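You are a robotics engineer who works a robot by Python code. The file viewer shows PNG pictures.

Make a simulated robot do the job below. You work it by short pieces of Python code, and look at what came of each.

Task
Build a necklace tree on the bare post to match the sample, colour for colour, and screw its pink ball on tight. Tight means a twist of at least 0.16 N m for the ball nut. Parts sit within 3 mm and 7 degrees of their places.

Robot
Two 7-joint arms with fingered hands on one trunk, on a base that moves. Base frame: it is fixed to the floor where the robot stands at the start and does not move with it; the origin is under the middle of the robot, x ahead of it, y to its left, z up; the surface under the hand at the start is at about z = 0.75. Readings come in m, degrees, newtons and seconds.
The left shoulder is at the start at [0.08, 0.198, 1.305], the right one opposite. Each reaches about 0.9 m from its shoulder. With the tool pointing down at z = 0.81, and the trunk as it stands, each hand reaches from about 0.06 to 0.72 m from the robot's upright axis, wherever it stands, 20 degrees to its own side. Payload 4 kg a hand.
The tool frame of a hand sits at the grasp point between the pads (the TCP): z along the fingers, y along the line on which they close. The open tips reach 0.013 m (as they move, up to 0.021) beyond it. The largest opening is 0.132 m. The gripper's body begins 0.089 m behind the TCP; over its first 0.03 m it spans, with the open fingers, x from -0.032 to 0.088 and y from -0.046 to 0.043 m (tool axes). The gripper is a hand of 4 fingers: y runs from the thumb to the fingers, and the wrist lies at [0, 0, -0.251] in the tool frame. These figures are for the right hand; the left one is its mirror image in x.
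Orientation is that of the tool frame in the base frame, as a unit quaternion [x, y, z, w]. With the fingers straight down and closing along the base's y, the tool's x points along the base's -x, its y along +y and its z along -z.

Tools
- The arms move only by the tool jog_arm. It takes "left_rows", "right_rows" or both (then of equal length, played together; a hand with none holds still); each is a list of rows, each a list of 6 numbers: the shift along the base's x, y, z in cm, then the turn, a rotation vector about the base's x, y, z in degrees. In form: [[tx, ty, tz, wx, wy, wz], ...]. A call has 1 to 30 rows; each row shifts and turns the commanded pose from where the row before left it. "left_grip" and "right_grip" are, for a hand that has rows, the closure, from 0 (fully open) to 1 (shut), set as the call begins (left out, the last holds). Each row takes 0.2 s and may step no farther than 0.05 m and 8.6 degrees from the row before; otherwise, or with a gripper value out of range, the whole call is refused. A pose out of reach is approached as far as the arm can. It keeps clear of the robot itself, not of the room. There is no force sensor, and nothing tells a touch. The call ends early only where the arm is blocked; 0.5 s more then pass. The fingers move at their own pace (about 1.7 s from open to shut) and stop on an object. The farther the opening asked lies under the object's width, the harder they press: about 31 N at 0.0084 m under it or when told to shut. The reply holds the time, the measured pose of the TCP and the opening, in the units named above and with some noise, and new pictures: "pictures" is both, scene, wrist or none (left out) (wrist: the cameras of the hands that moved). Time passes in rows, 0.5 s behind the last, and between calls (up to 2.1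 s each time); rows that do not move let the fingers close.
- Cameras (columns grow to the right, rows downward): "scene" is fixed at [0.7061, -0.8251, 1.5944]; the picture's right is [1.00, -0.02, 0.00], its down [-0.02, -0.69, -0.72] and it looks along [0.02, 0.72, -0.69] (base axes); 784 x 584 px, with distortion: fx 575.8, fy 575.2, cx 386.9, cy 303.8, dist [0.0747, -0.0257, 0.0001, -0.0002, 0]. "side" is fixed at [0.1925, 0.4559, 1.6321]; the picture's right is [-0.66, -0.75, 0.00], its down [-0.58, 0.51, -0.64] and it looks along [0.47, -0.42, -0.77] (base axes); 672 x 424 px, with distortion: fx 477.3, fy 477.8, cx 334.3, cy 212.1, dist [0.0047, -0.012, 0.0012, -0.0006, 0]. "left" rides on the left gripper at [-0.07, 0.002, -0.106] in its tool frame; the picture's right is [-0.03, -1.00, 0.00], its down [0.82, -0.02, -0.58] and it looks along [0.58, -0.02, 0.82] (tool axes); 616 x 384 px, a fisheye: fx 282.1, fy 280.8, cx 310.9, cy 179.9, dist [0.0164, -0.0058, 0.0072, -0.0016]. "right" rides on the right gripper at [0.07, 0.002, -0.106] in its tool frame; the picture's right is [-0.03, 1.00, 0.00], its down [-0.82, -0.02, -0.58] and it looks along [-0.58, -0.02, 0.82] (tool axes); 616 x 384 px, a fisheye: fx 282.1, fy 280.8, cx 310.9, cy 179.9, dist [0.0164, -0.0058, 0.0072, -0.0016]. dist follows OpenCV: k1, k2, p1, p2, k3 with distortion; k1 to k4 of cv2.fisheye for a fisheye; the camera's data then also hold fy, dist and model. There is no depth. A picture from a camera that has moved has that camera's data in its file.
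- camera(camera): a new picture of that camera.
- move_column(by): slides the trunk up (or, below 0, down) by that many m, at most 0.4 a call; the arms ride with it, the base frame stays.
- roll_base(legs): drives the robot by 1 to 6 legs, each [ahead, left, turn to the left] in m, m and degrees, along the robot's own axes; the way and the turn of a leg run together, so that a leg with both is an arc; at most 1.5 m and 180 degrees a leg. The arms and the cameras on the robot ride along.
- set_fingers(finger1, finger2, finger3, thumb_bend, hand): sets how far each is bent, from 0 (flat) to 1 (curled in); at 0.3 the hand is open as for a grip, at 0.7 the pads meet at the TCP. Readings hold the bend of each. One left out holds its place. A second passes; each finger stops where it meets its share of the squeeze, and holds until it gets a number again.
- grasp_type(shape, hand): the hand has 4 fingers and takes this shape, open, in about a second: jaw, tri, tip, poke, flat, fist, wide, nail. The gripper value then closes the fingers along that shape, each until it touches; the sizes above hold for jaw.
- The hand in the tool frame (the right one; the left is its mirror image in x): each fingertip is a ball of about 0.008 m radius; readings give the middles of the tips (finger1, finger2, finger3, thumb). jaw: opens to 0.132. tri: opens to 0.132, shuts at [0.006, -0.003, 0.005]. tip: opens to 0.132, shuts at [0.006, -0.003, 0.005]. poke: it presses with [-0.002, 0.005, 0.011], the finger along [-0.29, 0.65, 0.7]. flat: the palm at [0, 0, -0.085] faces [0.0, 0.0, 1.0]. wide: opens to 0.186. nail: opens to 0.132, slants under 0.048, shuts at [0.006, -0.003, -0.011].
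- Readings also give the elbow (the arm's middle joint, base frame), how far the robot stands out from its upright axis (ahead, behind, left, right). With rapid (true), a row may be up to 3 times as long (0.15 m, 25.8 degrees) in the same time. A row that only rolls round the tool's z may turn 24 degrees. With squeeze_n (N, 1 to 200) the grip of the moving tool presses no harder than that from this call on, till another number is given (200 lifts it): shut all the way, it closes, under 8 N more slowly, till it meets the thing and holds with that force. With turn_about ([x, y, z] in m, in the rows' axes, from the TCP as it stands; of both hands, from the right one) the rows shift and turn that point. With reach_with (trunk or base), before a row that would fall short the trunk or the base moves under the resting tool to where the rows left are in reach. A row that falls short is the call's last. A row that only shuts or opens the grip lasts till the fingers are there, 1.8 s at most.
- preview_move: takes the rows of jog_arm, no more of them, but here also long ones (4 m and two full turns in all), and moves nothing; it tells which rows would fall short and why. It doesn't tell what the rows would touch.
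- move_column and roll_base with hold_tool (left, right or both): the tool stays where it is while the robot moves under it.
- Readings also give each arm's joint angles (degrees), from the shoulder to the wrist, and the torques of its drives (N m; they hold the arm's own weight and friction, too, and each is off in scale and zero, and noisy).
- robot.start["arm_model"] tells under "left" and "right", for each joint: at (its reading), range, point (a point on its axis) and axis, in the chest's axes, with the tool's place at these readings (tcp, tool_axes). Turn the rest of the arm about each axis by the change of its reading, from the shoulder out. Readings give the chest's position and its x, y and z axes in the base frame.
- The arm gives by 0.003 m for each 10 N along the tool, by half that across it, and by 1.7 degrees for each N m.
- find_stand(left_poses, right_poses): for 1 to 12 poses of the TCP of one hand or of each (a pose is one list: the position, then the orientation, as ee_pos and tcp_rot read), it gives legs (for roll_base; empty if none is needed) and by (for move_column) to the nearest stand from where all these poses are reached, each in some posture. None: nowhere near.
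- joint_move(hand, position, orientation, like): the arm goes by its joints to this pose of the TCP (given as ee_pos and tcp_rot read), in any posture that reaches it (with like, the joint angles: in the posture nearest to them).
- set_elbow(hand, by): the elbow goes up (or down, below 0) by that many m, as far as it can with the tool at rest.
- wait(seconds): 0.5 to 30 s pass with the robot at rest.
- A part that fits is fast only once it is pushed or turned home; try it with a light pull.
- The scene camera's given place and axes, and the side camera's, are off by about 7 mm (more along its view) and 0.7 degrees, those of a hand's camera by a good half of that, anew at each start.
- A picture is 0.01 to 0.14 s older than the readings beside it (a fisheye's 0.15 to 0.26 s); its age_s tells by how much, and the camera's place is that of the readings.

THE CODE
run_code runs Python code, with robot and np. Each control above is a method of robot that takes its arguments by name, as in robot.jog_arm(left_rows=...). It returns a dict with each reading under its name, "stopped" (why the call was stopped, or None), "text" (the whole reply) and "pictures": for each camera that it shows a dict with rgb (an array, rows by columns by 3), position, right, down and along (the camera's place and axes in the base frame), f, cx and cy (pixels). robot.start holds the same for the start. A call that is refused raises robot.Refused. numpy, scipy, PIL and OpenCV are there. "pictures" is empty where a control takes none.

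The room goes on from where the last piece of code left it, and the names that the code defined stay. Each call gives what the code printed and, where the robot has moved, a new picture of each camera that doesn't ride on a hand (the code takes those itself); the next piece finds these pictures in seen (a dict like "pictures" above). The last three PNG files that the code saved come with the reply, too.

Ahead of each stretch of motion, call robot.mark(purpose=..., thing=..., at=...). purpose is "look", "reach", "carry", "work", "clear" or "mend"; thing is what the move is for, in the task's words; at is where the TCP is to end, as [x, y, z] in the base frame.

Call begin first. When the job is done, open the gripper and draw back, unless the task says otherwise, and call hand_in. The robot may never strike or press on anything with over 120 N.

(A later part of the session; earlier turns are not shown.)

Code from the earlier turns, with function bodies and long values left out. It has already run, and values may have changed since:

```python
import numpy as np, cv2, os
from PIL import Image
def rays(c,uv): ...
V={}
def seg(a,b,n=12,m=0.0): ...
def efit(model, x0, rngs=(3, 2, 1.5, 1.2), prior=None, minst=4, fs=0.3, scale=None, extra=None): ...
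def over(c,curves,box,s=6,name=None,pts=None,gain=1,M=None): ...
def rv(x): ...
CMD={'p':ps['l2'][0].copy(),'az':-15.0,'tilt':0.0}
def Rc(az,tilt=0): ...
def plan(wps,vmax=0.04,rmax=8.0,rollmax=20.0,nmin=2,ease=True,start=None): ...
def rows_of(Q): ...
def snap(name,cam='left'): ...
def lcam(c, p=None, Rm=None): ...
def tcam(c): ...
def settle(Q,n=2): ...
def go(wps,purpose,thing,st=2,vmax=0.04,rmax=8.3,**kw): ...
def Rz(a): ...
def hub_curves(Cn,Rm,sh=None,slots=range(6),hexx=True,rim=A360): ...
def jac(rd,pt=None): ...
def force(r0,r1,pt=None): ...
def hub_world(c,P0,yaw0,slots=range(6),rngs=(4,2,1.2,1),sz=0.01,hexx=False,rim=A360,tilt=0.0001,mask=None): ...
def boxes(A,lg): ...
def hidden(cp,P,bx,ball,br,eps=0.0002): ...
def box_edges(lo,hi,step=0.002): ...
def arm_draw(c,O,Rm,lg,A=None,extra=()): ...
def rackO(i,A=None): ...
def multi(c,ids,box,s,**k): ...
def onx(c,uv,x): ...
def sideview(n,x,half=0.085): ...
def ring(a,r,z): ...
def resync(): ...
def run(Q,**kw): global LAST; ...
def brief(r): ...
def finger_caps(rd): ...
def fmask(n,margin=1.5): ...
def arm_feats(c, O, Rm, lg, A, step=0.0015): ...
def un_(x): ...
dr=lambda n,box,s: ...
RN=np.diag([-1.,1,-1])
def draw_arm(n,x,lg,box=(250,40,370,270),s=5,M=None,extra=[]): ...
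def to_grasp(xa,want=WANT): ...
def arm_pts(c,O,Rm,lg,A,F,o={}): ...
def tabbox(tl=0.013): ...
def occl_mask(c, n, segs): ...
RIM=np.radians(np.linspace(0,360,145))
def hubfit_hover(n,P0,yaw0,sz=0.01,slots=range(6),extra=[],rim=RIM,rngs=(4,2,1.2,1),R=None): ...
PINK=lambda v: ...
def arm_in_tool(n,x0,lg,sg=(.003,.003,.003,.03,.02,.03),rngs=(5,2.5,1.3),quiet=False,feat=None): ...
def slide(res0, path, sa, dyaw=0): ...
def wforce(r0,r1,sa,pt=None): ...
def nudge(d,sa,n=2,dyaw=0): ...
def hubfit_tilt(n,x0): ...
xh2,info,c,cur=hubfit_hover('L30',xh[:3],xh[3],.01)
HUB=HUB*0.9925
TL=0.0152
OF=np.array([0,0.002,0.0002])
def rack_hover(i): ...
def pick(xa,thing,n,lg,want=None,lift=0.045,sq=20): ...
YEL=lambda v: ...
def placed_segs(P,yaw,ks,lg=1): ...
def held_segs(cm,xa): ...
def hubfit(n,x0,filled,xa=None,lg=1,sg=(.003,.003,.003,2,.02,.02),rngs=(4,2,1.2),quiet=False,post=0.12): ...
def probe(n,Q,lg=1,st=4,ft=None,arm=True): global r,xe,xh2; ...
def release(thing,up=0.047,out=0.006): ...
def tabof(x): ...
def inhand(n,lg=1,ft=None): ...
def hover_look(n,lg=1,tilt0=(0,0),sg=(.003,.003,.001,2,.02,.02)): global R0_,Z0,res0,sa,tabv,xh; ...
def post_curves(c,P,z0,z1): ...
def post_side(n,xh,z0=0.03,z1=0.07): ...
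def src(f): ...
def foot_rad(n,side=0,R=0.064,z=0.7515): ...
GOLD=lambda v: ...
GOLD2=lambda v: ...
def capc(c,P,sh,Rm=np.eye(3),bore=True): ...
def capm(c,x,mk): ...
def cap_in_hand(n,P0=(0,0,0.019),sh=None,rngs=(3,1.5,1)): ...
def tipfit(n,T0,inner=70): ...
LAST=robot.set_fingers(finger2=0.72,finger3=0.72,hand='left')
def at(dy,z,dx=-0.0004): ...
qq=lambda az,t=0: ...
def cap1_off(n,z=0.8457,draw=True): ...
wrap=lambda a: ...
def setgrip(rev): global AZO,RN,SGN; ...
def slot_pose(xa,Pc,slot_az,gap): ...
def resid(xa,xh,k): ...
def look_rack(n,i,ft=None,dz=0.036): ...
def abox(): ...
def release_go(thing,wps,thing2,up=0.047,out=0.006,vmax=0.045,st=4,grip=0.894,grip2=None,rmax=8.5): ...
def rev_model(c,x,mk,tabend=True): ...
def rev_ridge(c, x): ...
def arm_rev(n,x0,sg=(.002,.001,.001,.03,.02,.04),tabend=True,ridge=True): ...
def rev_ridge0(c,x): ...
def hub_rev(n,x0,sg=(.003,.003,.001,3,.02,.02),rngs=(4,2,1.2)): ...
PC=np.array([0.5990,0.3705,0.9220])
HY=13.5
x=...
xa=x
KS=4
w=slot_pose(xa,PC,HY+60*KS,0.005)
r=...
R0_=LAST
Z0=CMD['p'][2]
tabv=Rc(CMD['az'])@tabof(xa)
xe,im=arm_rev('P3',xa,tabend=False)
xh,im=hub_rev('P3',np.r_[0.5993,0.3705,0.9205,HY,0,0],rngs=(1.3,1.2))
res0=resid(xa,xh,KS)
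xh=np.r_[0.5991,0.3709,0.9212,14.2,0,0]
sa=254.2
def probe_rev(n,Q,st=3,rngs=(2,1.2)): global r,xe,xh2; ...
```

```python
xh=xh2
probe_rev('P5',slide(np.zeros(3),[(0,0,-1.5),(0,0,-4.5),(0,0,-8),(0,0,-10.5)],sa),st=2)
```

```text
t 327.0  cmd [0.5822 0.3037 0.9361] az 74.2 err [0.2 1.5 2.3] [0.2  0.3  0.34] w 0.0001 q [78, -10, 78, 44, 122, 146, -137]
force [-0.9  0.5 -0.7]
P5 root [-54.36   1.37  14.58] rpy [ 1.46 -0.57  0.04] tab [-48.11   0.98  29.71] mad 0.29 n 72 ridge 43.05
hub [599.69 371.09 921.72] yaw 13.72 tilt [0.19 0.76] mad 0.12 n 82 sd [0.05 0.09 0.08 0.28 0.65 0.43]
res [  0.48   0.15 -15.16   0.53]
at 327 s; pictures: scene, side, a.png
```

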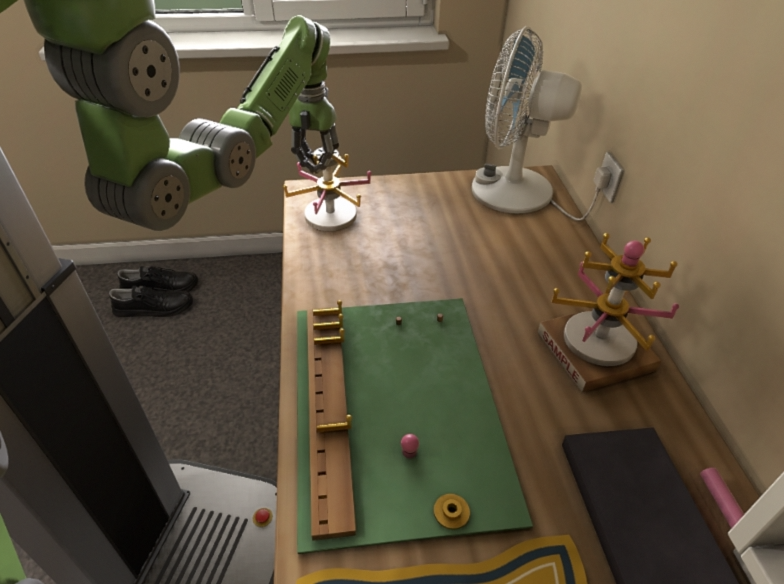

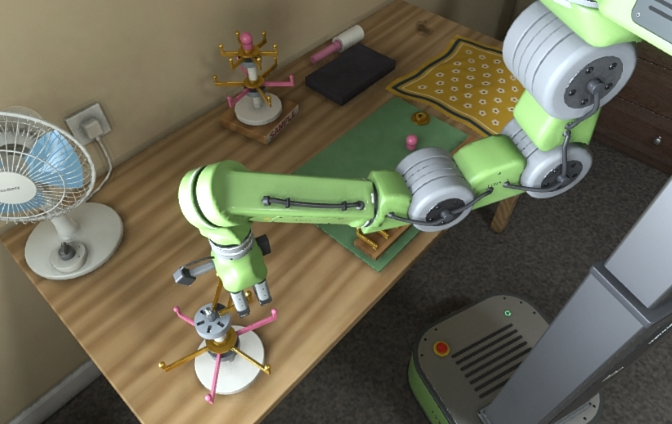

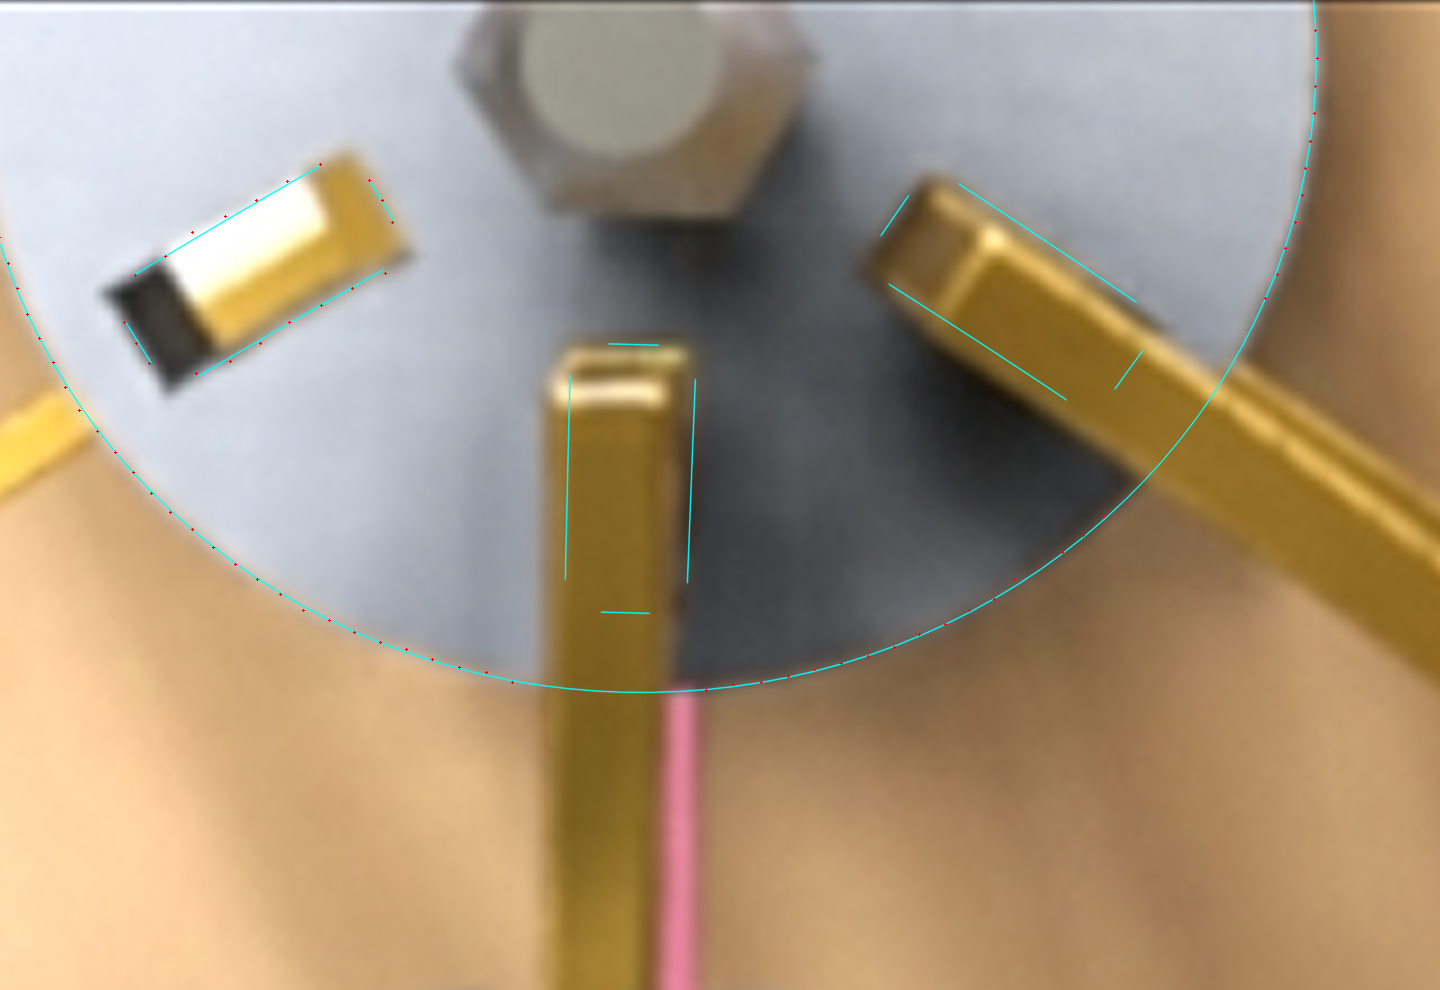

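```python
def pv(wps,vmax=0.08,rmax=16):
    Q=plan(wps,vmax=vmax,rmax=rmax,rollmax=rmax,ease=False); 
    if len(Q)>31: Q=Q[np.unique(np.round(np.linspace(0,len(Q)-1,31)).astype(int))]
    t=robot.preview_move(left_rows=rows_of(Q))['text']; return t.split('left fingertips')[0].strip(),Q
g=CMD['p']
for i in (0,1,2):
  for az in (184.8,4.8):
    h=rack_hover(i)
    t,Q=pv([(g[0],g[1],0.985),(0.68,0.18,0.93,(74+az)/2),(0.70,h[1]+0.04,0.85,az),(*h,az),(h[0],h[1],0.788,az)]); print(i,az,len(Q),t[:400])
for k,az in ((0,193.7),(1,253.7),(2,313.7),(3,373.7)):
    a=13.7+60*k
    t,Q=pv([(g[0],g[1],0.99),(*ring(a,0.09,0.99),az),(*ring(a,0.066,0.957),az),(*ring(a,0.066,0.935),az)]); print(k,az,len(Q),t[:400])
```

```text
0 184.8 11 every row is in reach
0 4.8 8 every row is in reach
1 184.8 11 every row is in reach
1 4.8 8 every row is in reach
2 184.8 11 every row is in reach
2 4.8 9 every row is in reach
0 193.7 10 every row is in reach
1 253.7 14 every row is in reach
2 313.7 18 every row is in reach
3 373.7 22 every row is in reach
at 327 s; pictures: scene, side
```

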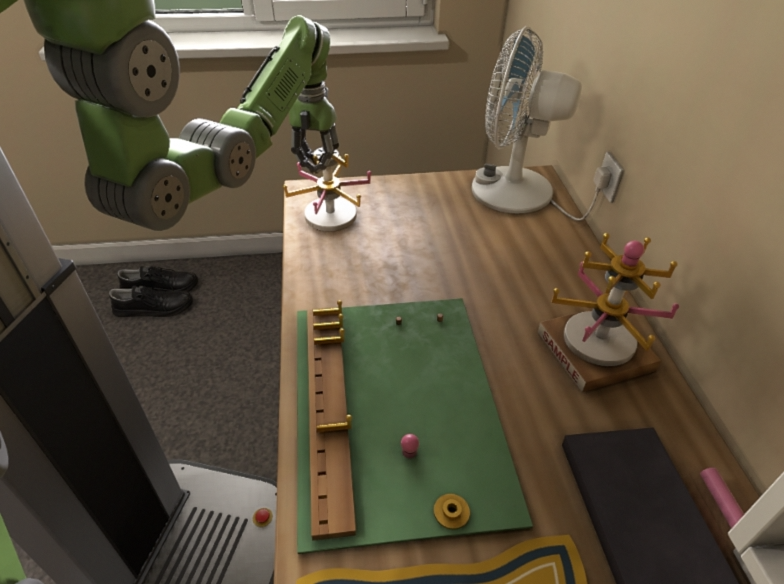

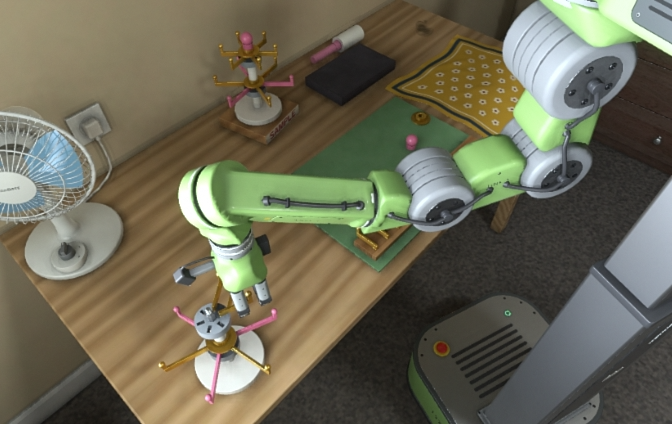

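```python
PC=np.array([0.5993,0.3706,0.9215]); HY=13.7
h=rack_hover(7)
r=release_go('gold short arm',[(0.625,0.20,0.975,95),(0.74,-0.03,0.915,150),(0.715,-0.2,0.862,180),(h[0]+0.007,h[1]+0.010,h[2]+0.012,184.8),(*h,184.8)],'gold short arm',out=0.002)
FILLED=[4,5]
over(V['rel'],[],(200,0,420,220),4,name='b.png')
def rack_rev(n):
    snap(n); best=None
    for dx in (-0.0015,0,0.0015):
        x,im=arm_rev(n,[-0.0525+dx,0,0.052,0,0,0],sg=(.002,.002,.0015,.01,.005,.015),tabend=False)
    return x,im
snap('Q1'); xa,im=arm_rev('Q1',[-0.0523,0,0.052,0,0,0],sg=(.002,.002,.0015,.01,.005,.015),tabend=False); Image.fromarray(im).save('a.png')
```

```text
t 329.6  cmd [0.5817 0.3018 0.9831] az 74.2 err [-1.4  2.3  0.7] [0.2  0.3  0.34] w 0.0156 q [78, -10, 88, 37, 116, 153, -143]
22 rows t 334.1  cmd [ 0.6575 -0.2767  0.8259] az 184.8 err [-0.5  1.7  0.3] [-0.23 -0.01  0.13] w 0.0156 q [-20, -24, 47, 87, 125, 141, 75]
Q1 root [-52.03   0.08  52.06] rpy [ 0.19 -0.03  0.11] tab [-45.93   0.01  67.26] mad 0.18 n 105 ridge 38.22
at 334 s; pictures: scene, side, b.png, a.png
```

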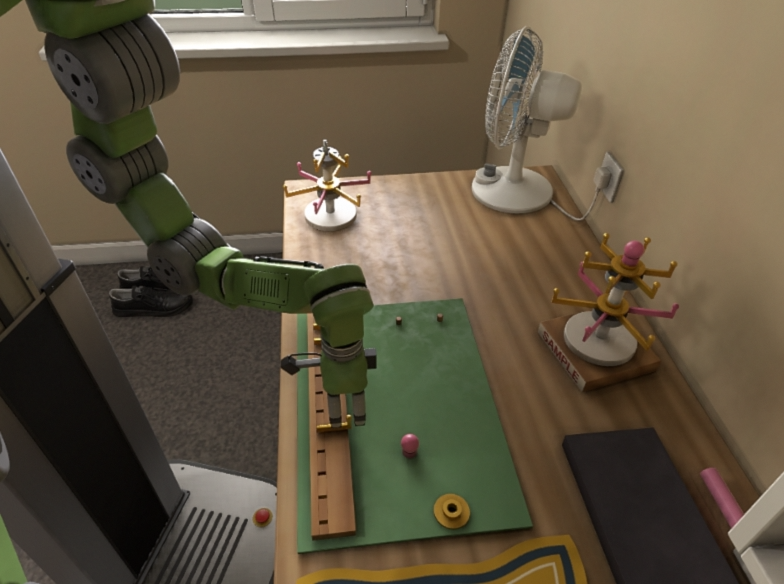

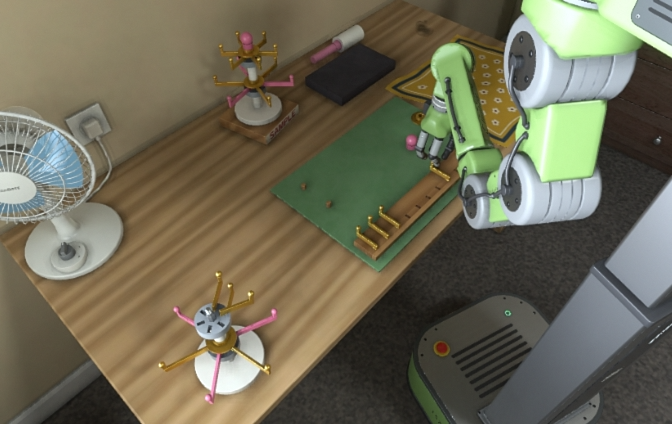

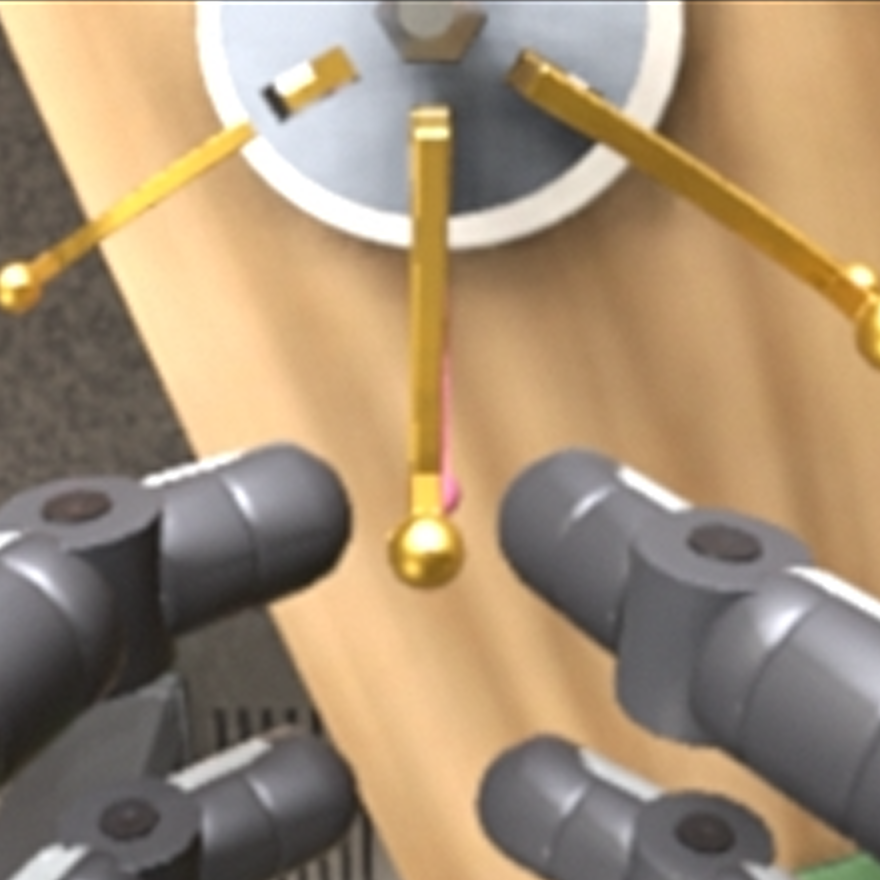

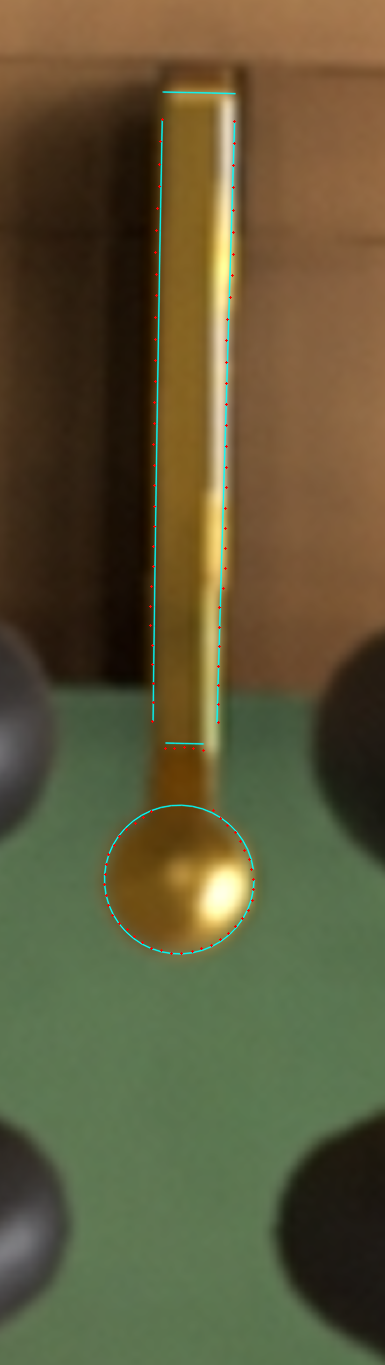

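```python
import io,contextlib
def arm_rev_best(n,starts,**kw):
    best=None
    for x0 in starts:
        with contextlib.redirect_stdout(io.StringIO()) as f: x,im=arm_rev(n,x0,**kw)
        s=f.getvalue(); mad=float(s.split('mad')[1].split()[0]); nn=int(s.split(' n ')[1].split()[0]); sc=nn/(0.15+mad)
        if best is None or sc>best[0]: best=(sc,x,im,s)
    print(best[3].strip()); return best[1],best[2]
STARTS=[[-0.0532+dx,dy,0.0139,dy*25,0,0] for dx in(-0.001,0.0005) for dy in(-0.001,0,0.001)]
xa=np.array([-0.0526,0.0002,0.0513,0,0,0])
p=pick(xa,'gold short arm','Q2',0,want=np.array([-0.053,0.0001,0.0136]),sq=30)
xa,im=arm_rev_best('Q2',STARTS); Image.fromarray(im).save('a.png')
KS=3
w=slot_pose(xa,PC,HY+60*KS+360,0.005); print(w)
wps=[(0.69,-0.245,0.858,190),(0.74,-0.05,0.905,235),(0.66,0.16,0.96,295),(*ring(225,0.125,0.98),345),(*ring(198,0.095,0.977),w[3]-4),(*ring(193.7,0.070,0.969),w[3]),w]
print(pv(wps,0.05,9)[0])
```

```text
8 rows t 335.8  cmd [ 0.6579 -0.2768  0.7882] az 184.8 err [-0.5  2.  -0. ] [-0.23 -0.01  0.13] w 0.0156 q [-20, -21, 39, 87, 132, 132, 81]
t 337.4  cmd [ 0.6579 -0.2768  0.7882] az 184.8 err [-0.5  2.   0.1] [-0.22 -0.12  0.13] w 0.0016 q [-20, -21, 39, 87, 132, 132, 81]
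8 rows t 339.3  cmd [ 0.6579 -0.2768  0.8332] az 184.8 err [-0.4  3.1  0.5] [-0.23 -0.01  0.13] w 0.0015 q [-20, -24, 48, 87, 124, 144, 73]
[[-0.018, 0.0065, 0.0037], [0.018, 0.0044, 0.0045], [0.018, -0.0037, 0.0036], [-0.0174, -0.0075, 0.0036]]
Q2 root [-52.05  -0.78  12.86] rpy [ 1.2  -0.29 -0.66] tab [-45.87  -1.02  28.02] mad 0.09 n 87 ridge 50.26
(np.float64(0.5360509109275841), np.float64(0.3536954744699404), np.float64(0.9543249832676183), np.float64(374.3554996480659))
every row is in reach
at 339 s; pictures: scene, side, a.png
```

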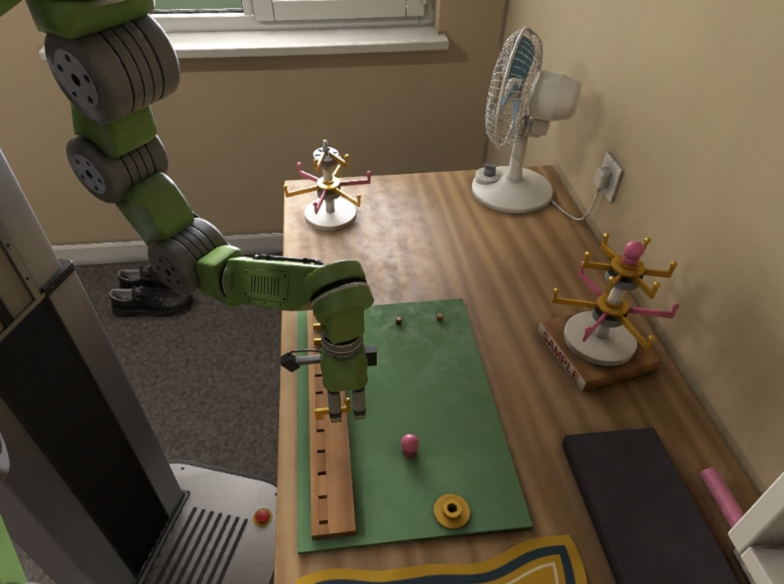

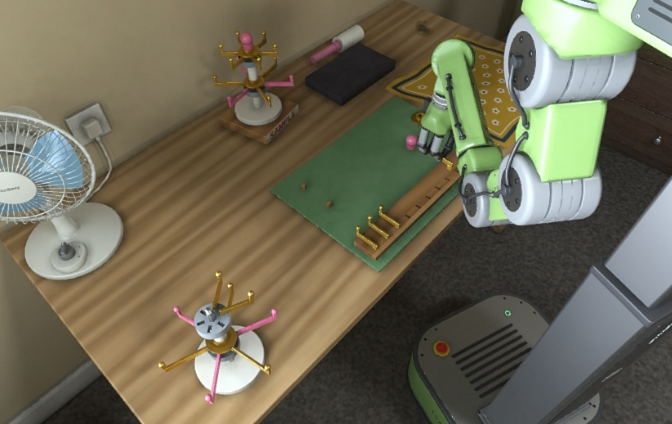

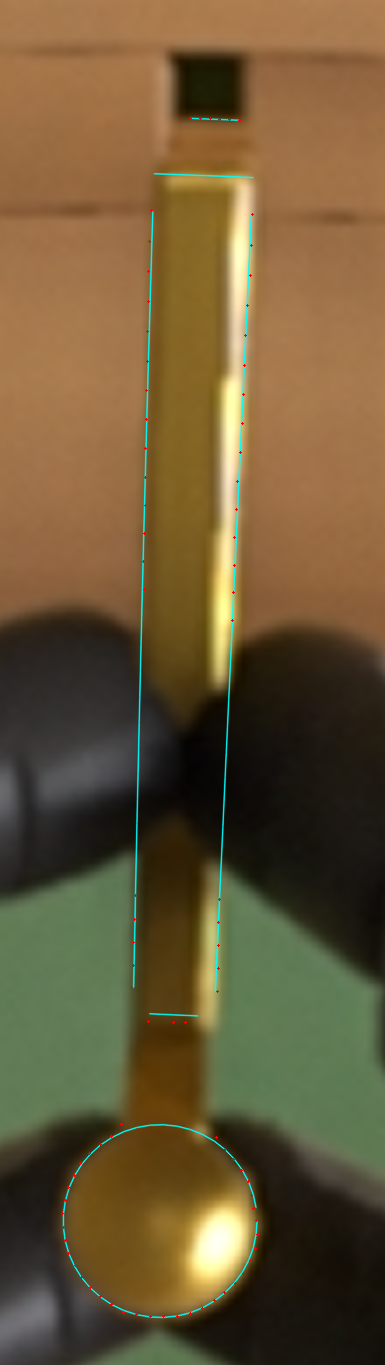

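```python
r=go(wps,'carry','gold short arm',st=3,vmax=0.045,rmax=8.5)
def hover_rev(n):
    global R0_,Z0,tabv,xe,xh,res0,sa
    R0_=LAST; Z0=CMD['p'][2]; tabv=Rc(CMD['az'])@tabof(xa); snap(n)
    xe,im=arm_rev(n,xa,tabend=False); best=None
    for dx in(-0.0007,0,0.0007):
      for dy in(-0.0007,0,0.0007):
        with contextlib.redirect_stdout(io.StringIO()) as f: x,im=hub_rev(n,np.r_[PC+[dx,dy,-0.0005],HY,0,0],rngs=(1.5,1.2))
        s=f.getvalue(); mad=float(s.split('mad')[1].split()[0]); nn=int(s.split(' n ')[1].split()[0]); sc=nn/(0.15+mad)/(1+((x[2]-0.921)/0.002)**2)
        if best is None or sc>best[0]: best=(sc,x,im,s)
    print(best[3].strip()); xh=best[1]; Image.fromarray(best[2]).save('a.png'); res0=resid(xa,xh,KS); sa=xh[3]+60*KS; print('res',res0,resid(xe,xh,KS))
hover_rev('Q3')
```

```text
29 rows t 345.2  cmd [0.5361 0.3537 0.9543] az 374.4 err [-0.3  2.2  1.5] [ 0.36 -0.07  0.35] w 0.0015 q [86, 0, 71, 44, 116, 152, 150]
Q3 root [-52.75   0.4   12.99] rpy [ 0.42 -0.6   0.55] tab [-46.5    0.23  28.13] mad 0.35 n 74 ridge 48.01
hub [598.29 370.42 920.27] yaw 13.16 tilt [ 0.95 -0.26] mad 0.13 n 89 sd [0.09 0.06 0.1  0.27 0.56 0.65]
res [-1.02  0.24  6.39  0.54] [-1.62 -1.03  6.29  1.74]
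at 345 s; pictures: scene, side, a.png
```

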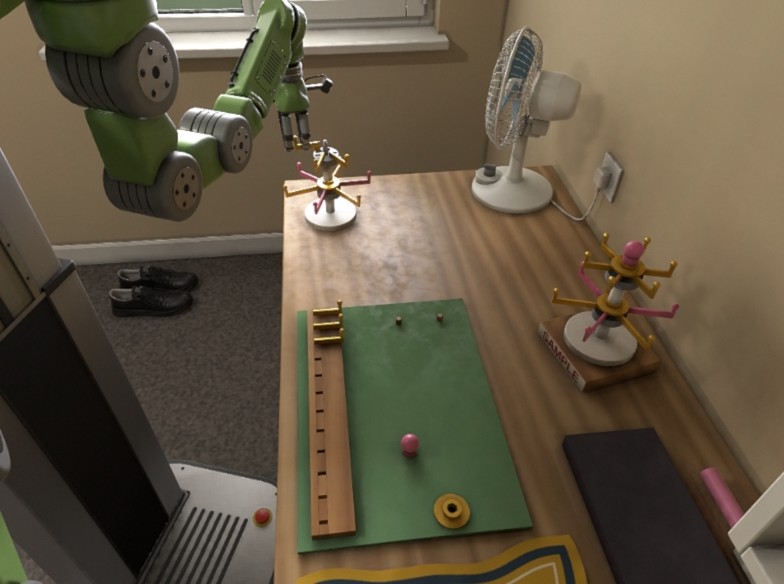

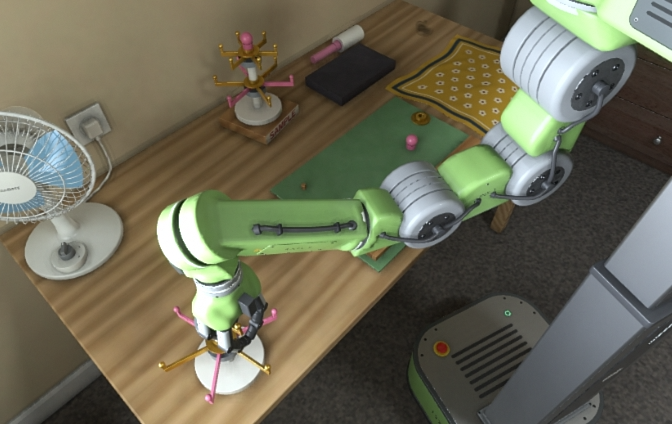

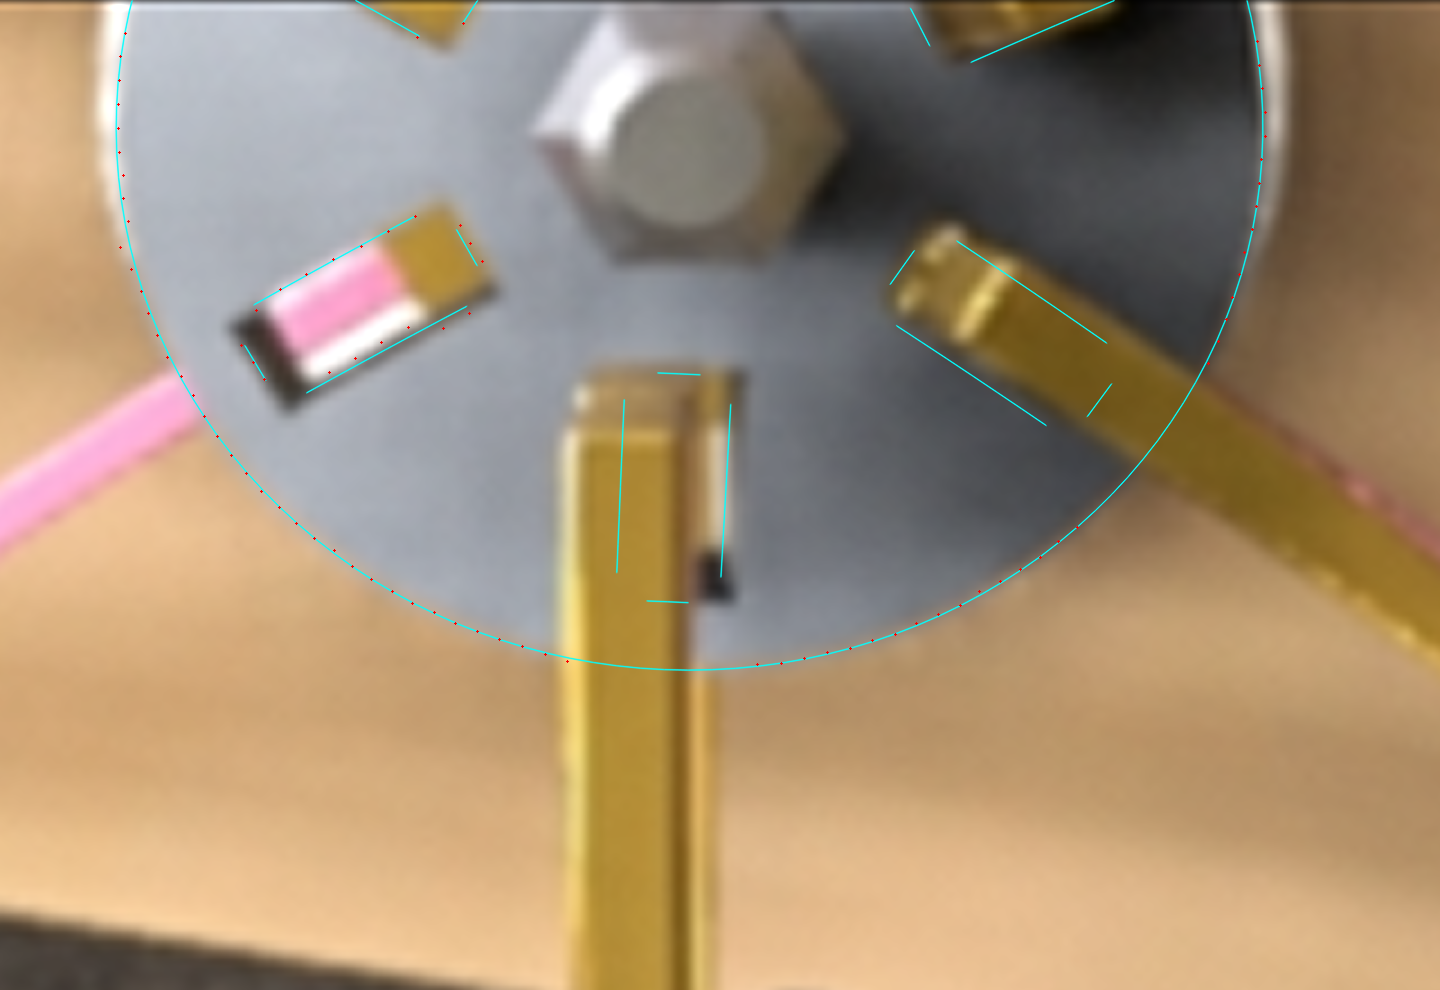

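```python
xe,im=arm_rev_best('Q3',[[-0.0526,dy,0.013,rl,0,yw] for dy in(0.0005,0.0012,0.0018) for rl in(0,0.02) for yw in(0.01,0.03)],tabend=False); Image.fromarray(im).save('b.png')
def hub_rev(n,x0,sg=(.003,.003,.001,3,.02,.02),rngs=(4,2,1.2),xarm=None):
    cm=V[n]['cmd']; c=lcam(V[n],cm['p']+OF,Rc(cm['az'])); x0=np.array(x0,float); x=x0.copy(); xq=xa if xarm is None else xarm
    f=lambda x:hub_curves(x[:3],rv([x[4],x[5],0])@Rz(x[3]),slots=[k for k in range(6) if k not in FILLED],hexx=False,rim=RIM)
    Rm=Rc(cm['az']); O=cm['p']+OF+Rm@xq[:3]; RA=Rm@RN@rv(xq[3:])
    held=[(O+RA@[0.002,0,z],O+RA@[0.055,0,z],0.0027) for z in(0.002,0.009)]+[(O+RA@[0.002,0,-0.012],O+RA@[0.010,0,-0.012],0.0027)]
    for rg in (rngs,(1.2,1)):
        mk=occl_mask(c,n,[(x[:3],x[:3]+[0,0,0.012],0.007),(x[:3],x[:3]+[0,0,0.033],0.004)]+placed_segs(x[:3],x[3],FILLED,0)+held)
        x,info=efit(lambda x:[(c,k,{'mask':mk,'feat':(lambda v:v[...,2]*1.7) if len(k)<20 else None}) for k in f(x)],x,rngs=rg,prior=(x0,np.array(sg)),scale=[1e-3]*3+[1,.02,.02])
    cov=np.linalg.inv(info['J'].T@info['J'])*0.2**2
    print('hub',(x[:3]*1e3).round(2),'yaw %.2f'%x[3],'tilt',np.degrees(x[4:]).round(2),'mad %.2f'%info['mad'],'n',info['n'],'sd',(np.sqrt(np.diag(cov))*[1e3,1e3,1e3,1,57,57]).round(2))
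    cur=hub_curves(x[:3],rv([x[4],x[5],0])@Rz(x[3]),hexx=False,rim=RIM)+[seg((0,-.0025,-TL+.0015),(0,.0025,-TL+.0015),3)@RA.T+O]
    return x,over(c,cur,(235,0,395,110),9,M=info['M'])
x,im=hub_rev('Q3',np.r_[xh[:3],14.8,xh[4:]],rngs=(1.2,1),xarm=xe); Image.fromarray(im).save('a.png'); print(resid(xe,x,KS))
```

```text
Q3 root [-53.05   0.71  12.25] rpy [2.07 0.38 1.72] tab [-47.06  -0.02  27.48] mad 0.20 n 73 ridge 48.01
hub [598.31 370.34 920.31] yaw 13.78 tilt [ 1.66 -0.23] mad 0.16 n 97 sd [0.05 0.06 0.1  0.17 0.49 0.43]
[-2.21 -1.06  6.94  2.3 ]
at 345 s; pictures: b.png, a.png
```

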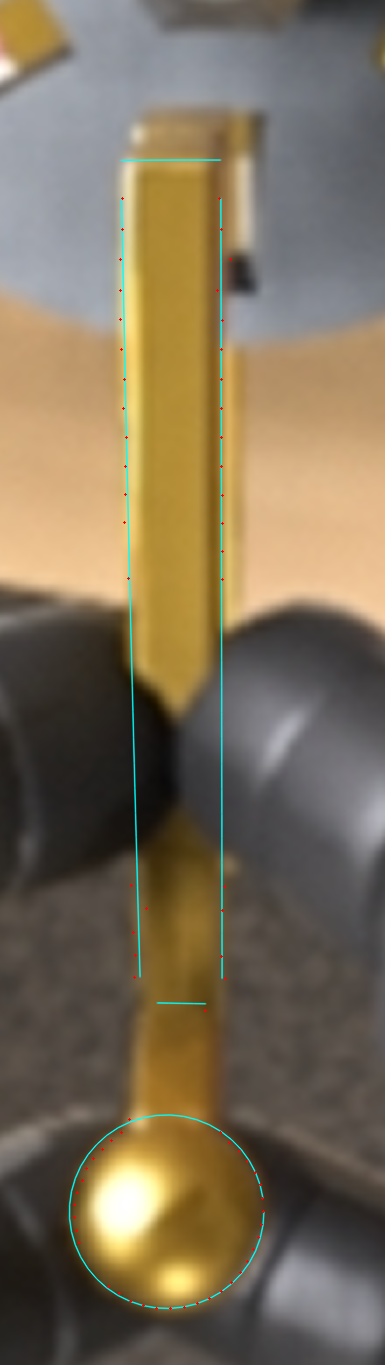

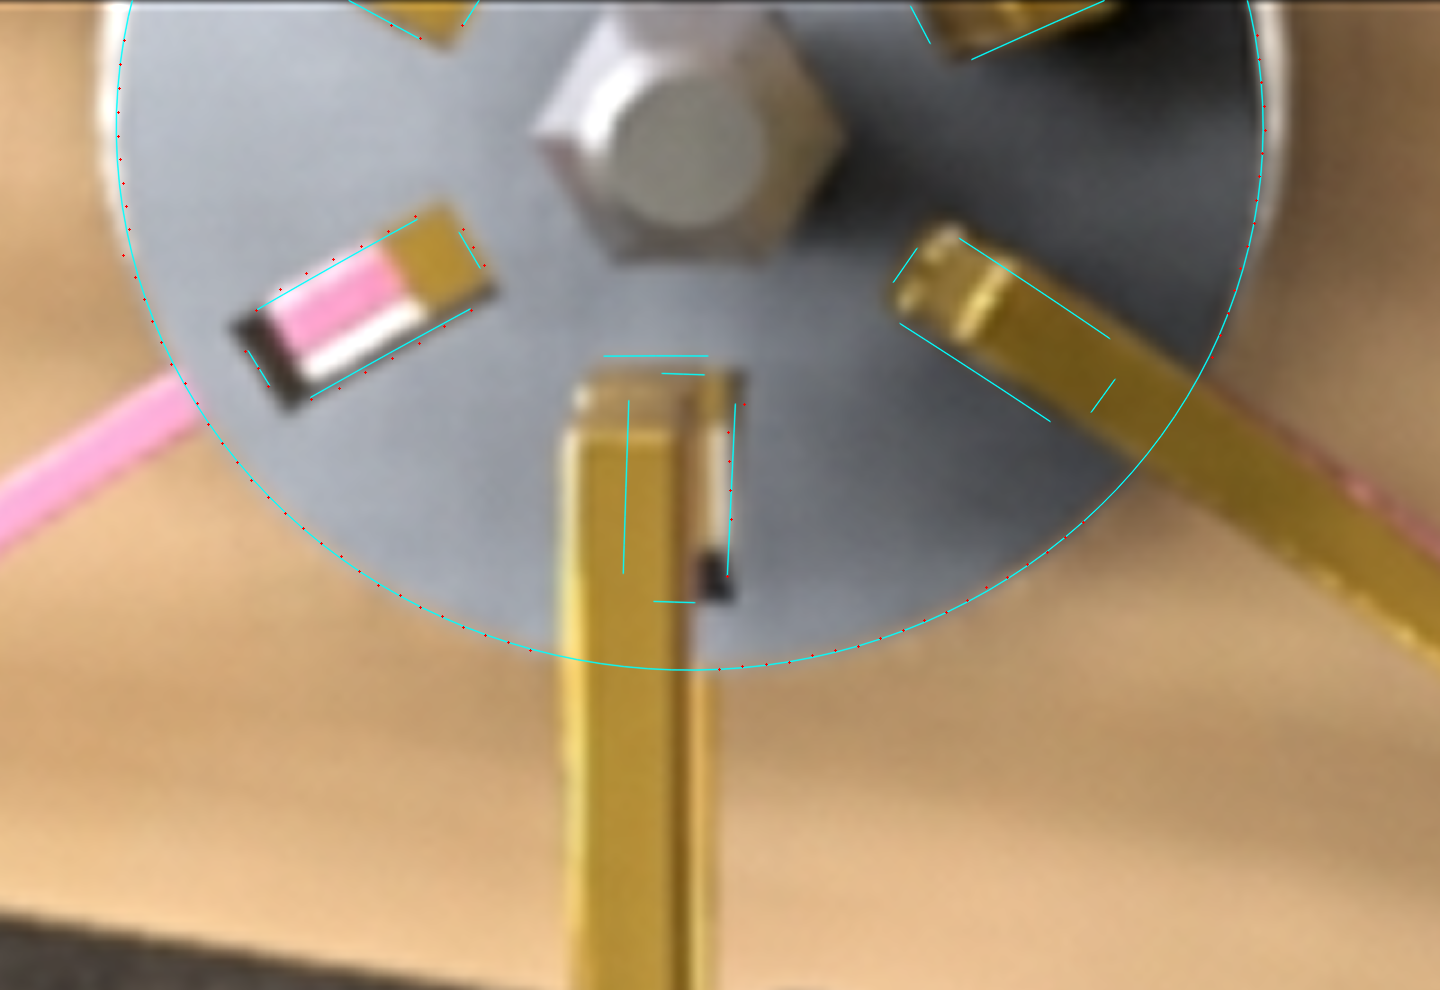

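```python
def px(b,s,x,y): return np.array([b[0]+(x-(s-1)/2)/s,b[1]+(y-(s-1)/2)/s])
def tool_pt(n,uv,z):
    c=tcam(V[n]); d=rays(c,uv)[0]; return c['position']+d*(z-c['position'][2])/d[2]
B=(235,0)
tabp=tool_pt('Q3',px(B,9,641,372),0.0128+TL-0.0015); zh=CMD['p'][2]+OF[2]-0.9203
cor=tool_pt('Q3',px(B,9,744,373),zh); cor2=tool_pt('Q3',px(B,9,733,602),zh)
print(tabp*1e3,cor*1e3,cor2*1e3,HUB)
xe2,im=arm_rev_best('Q3',[[-0.0528,dy,0.0128,rl,-0.01,0.03] for dy in(0.0008,0.0013) for rl in(0,0.015)],tabend=True,sg=(.002,.001,.0005,.01,.02,.04))
print(resid(xe2,x,KS))
over(tcam(V['Q3']),[],(285,30,330,75),22,name='a.png',pts=np.array([px(B,9,641,372),px(B,9,744,373),px(B,9,733,602)]));
```

```text
[-52.2315   0.8918  26.5   ] [-51.3769  -4.2479  34.225 ] [-38.9279  -4.1107  34.225 ] [0.0289 0.0127 0.0251 0.0027 0.0062]
Q3 root [-52.82   0.45  12.82] rpy [ 0.22 -0.34  0.51] tab [-46.63   0.34  27.99] mad 0.31 n 80 ridge 48.05
[-1.77 -1.41  6.44  1.09]
at 345 s; pictures: a.png
```

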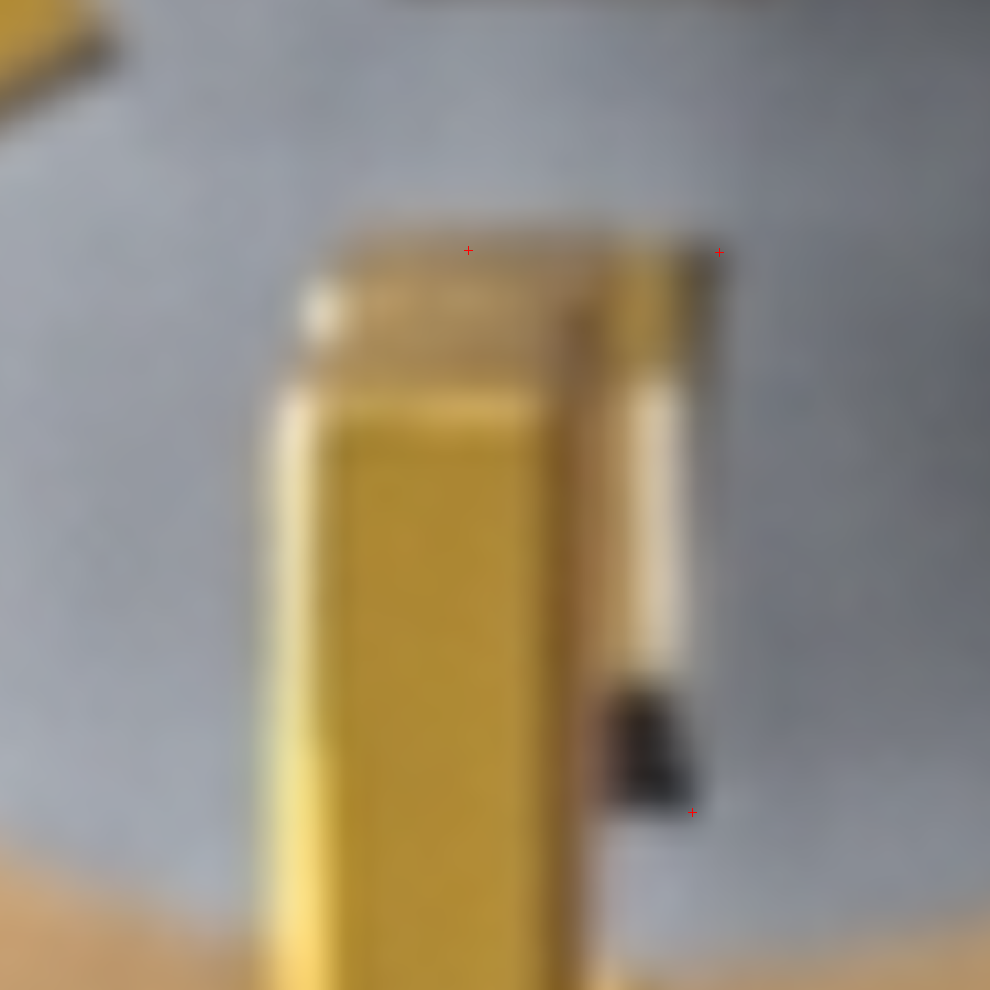

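```python
xa=np.array([-0.0528,0.0007,0.0128,0.005,-0.005,0.024]); xh=x; sa=xh[3]+60*KS; res0=np.array([-1.3,-1.8,6.4,0])
robot.mark(purpose='carry',thing='gold short arm',at=(CMD['p']+[0,0,-0.0205]).round(4).tolist())
def probe_rev(n,Q,st=3,rngs=(2,1.2)):
    global xh2,xe,r
    r=run(settle(Q,st)); print('force',wforce(R0_,r,sa,tabv)); snap(n)
    xe,im2=arm_rev(n,xa,tabend=False,sg=(.001,.001,.0005,.015,.015,.04)); xh2,im=hub_rev(n,xh,rngs=rngs,xarm=xe); print('res',resid(xe,xh2,KS)); Image.fromarray(im).save('a.png')
probe_rev('Q4',slide(res0,[(-0.4,-0.5,4.8),(0,0,2.6),(0,0,0.7),(0,0,-1.2),(0,0,-3.3)],sa,dyaw=-1.4))
```

```text
t 346.9  cmd [0.5349 0.3527 0.9446] az 373.0 err [-0.5  2.7  1. ] [0.34 0.04 0.14] w 0.0015 q [86, 0, 69, 45, 118, 150, 150]
force [-0.1  0.3 -0.2]
Q4 root [-52.96   0.73  12.55] rpy [0.81 0.11 1.13] tab [-46.89   0.39  27.75] mad 0.25 n 74 ridge 47.98
hub [598.94 370.58 921.58] yaw 13.41 tilt [2.27 0.84] mad 0.10 n 81 sd [0.08 0.07 0.09 0.28 0.6  0.61]
res [-0.06  0.54 -4.6   0.68]
at 347 s; pictures: scene, side, a.png
```

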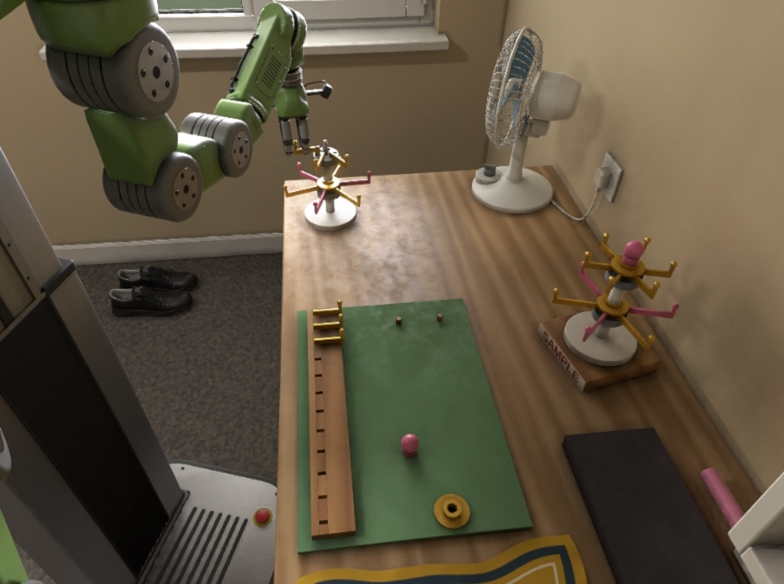

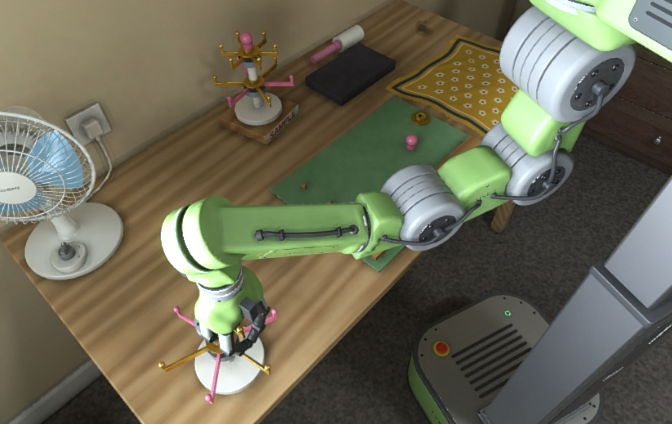

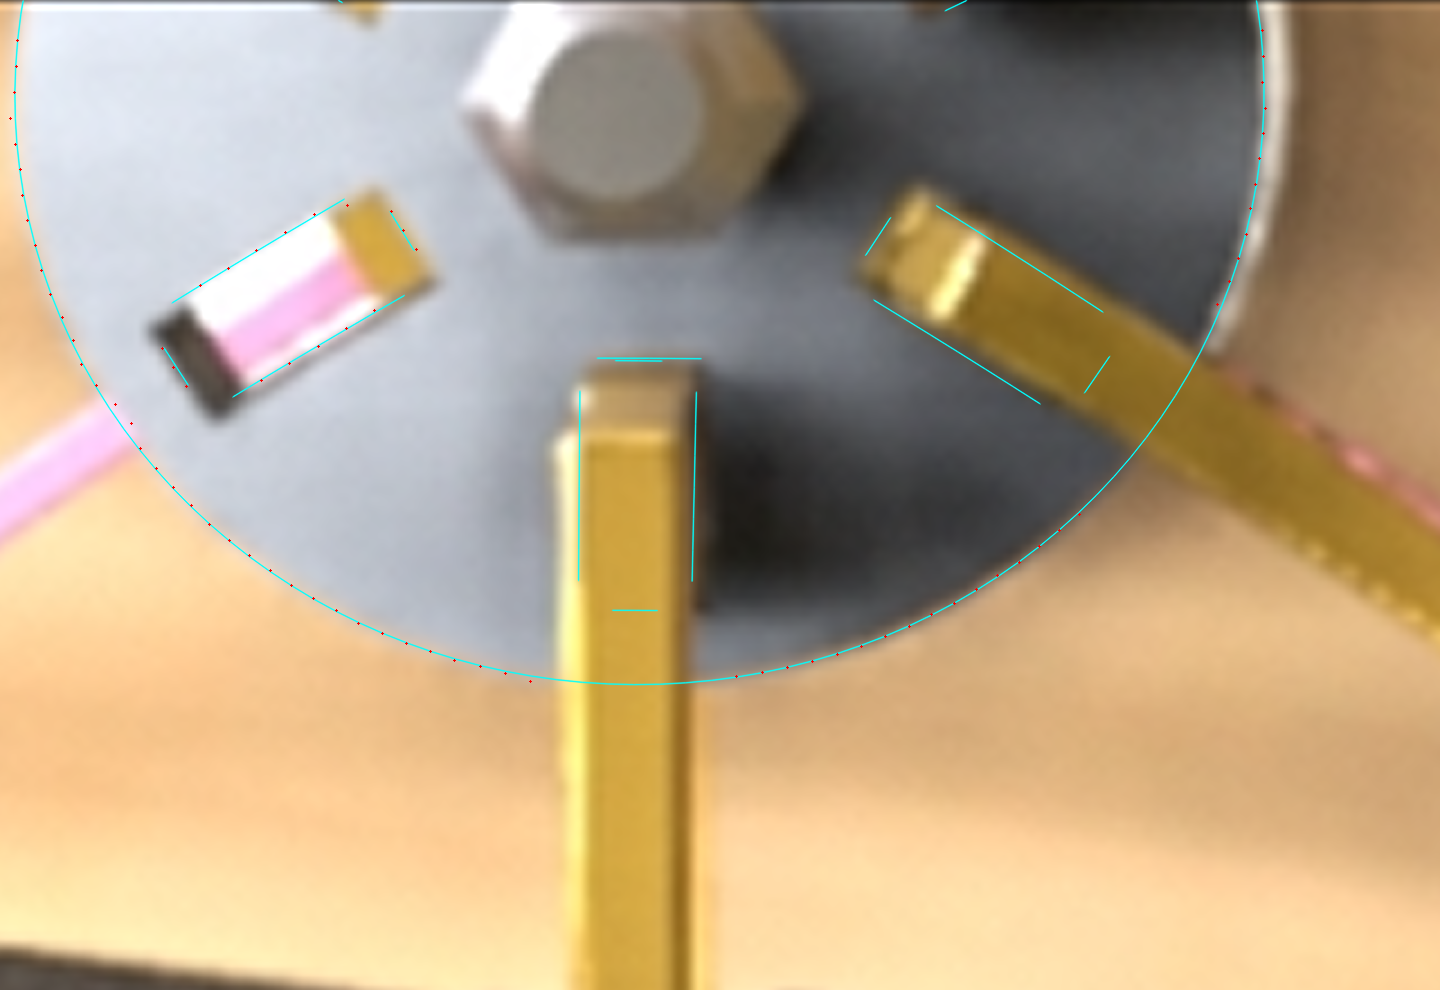

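```python
xh=xh2
probe_rev('Q5',slide(np.zeros(3),[(0,0,-1.5),(0,0,-4.5),(0,0,-8),(0,0,-10.2)],sa),st=2)
```

```text
t 348.2  cmd [0.5349 0.3527 0.9344] az 373.0 err [-2.2  3.9  1.5] [0.34 0.04 0.02] w 0.0015 q [86, 0, 66, 47, 119, 149, 151]
force [0.4 0.5 0.3]
Q5 root [-52.56  -0.18  12.73] rpy [ 0.14  0.47 -0.31] tab [-46.59  -0.19  27.98] mad 0.28 n 74 ridge 49.2
hub [598.99 369.78 921.95] yaw 12.38 tilt [ 1.47 -0.05] mad 0.12 n 81 sd [0.08 0.08 0.08 0.32 0.57 0.56]
res [  0.1    0.68 -15.18   0.27]
at 348 s; pictures: scene, side, a.png
```

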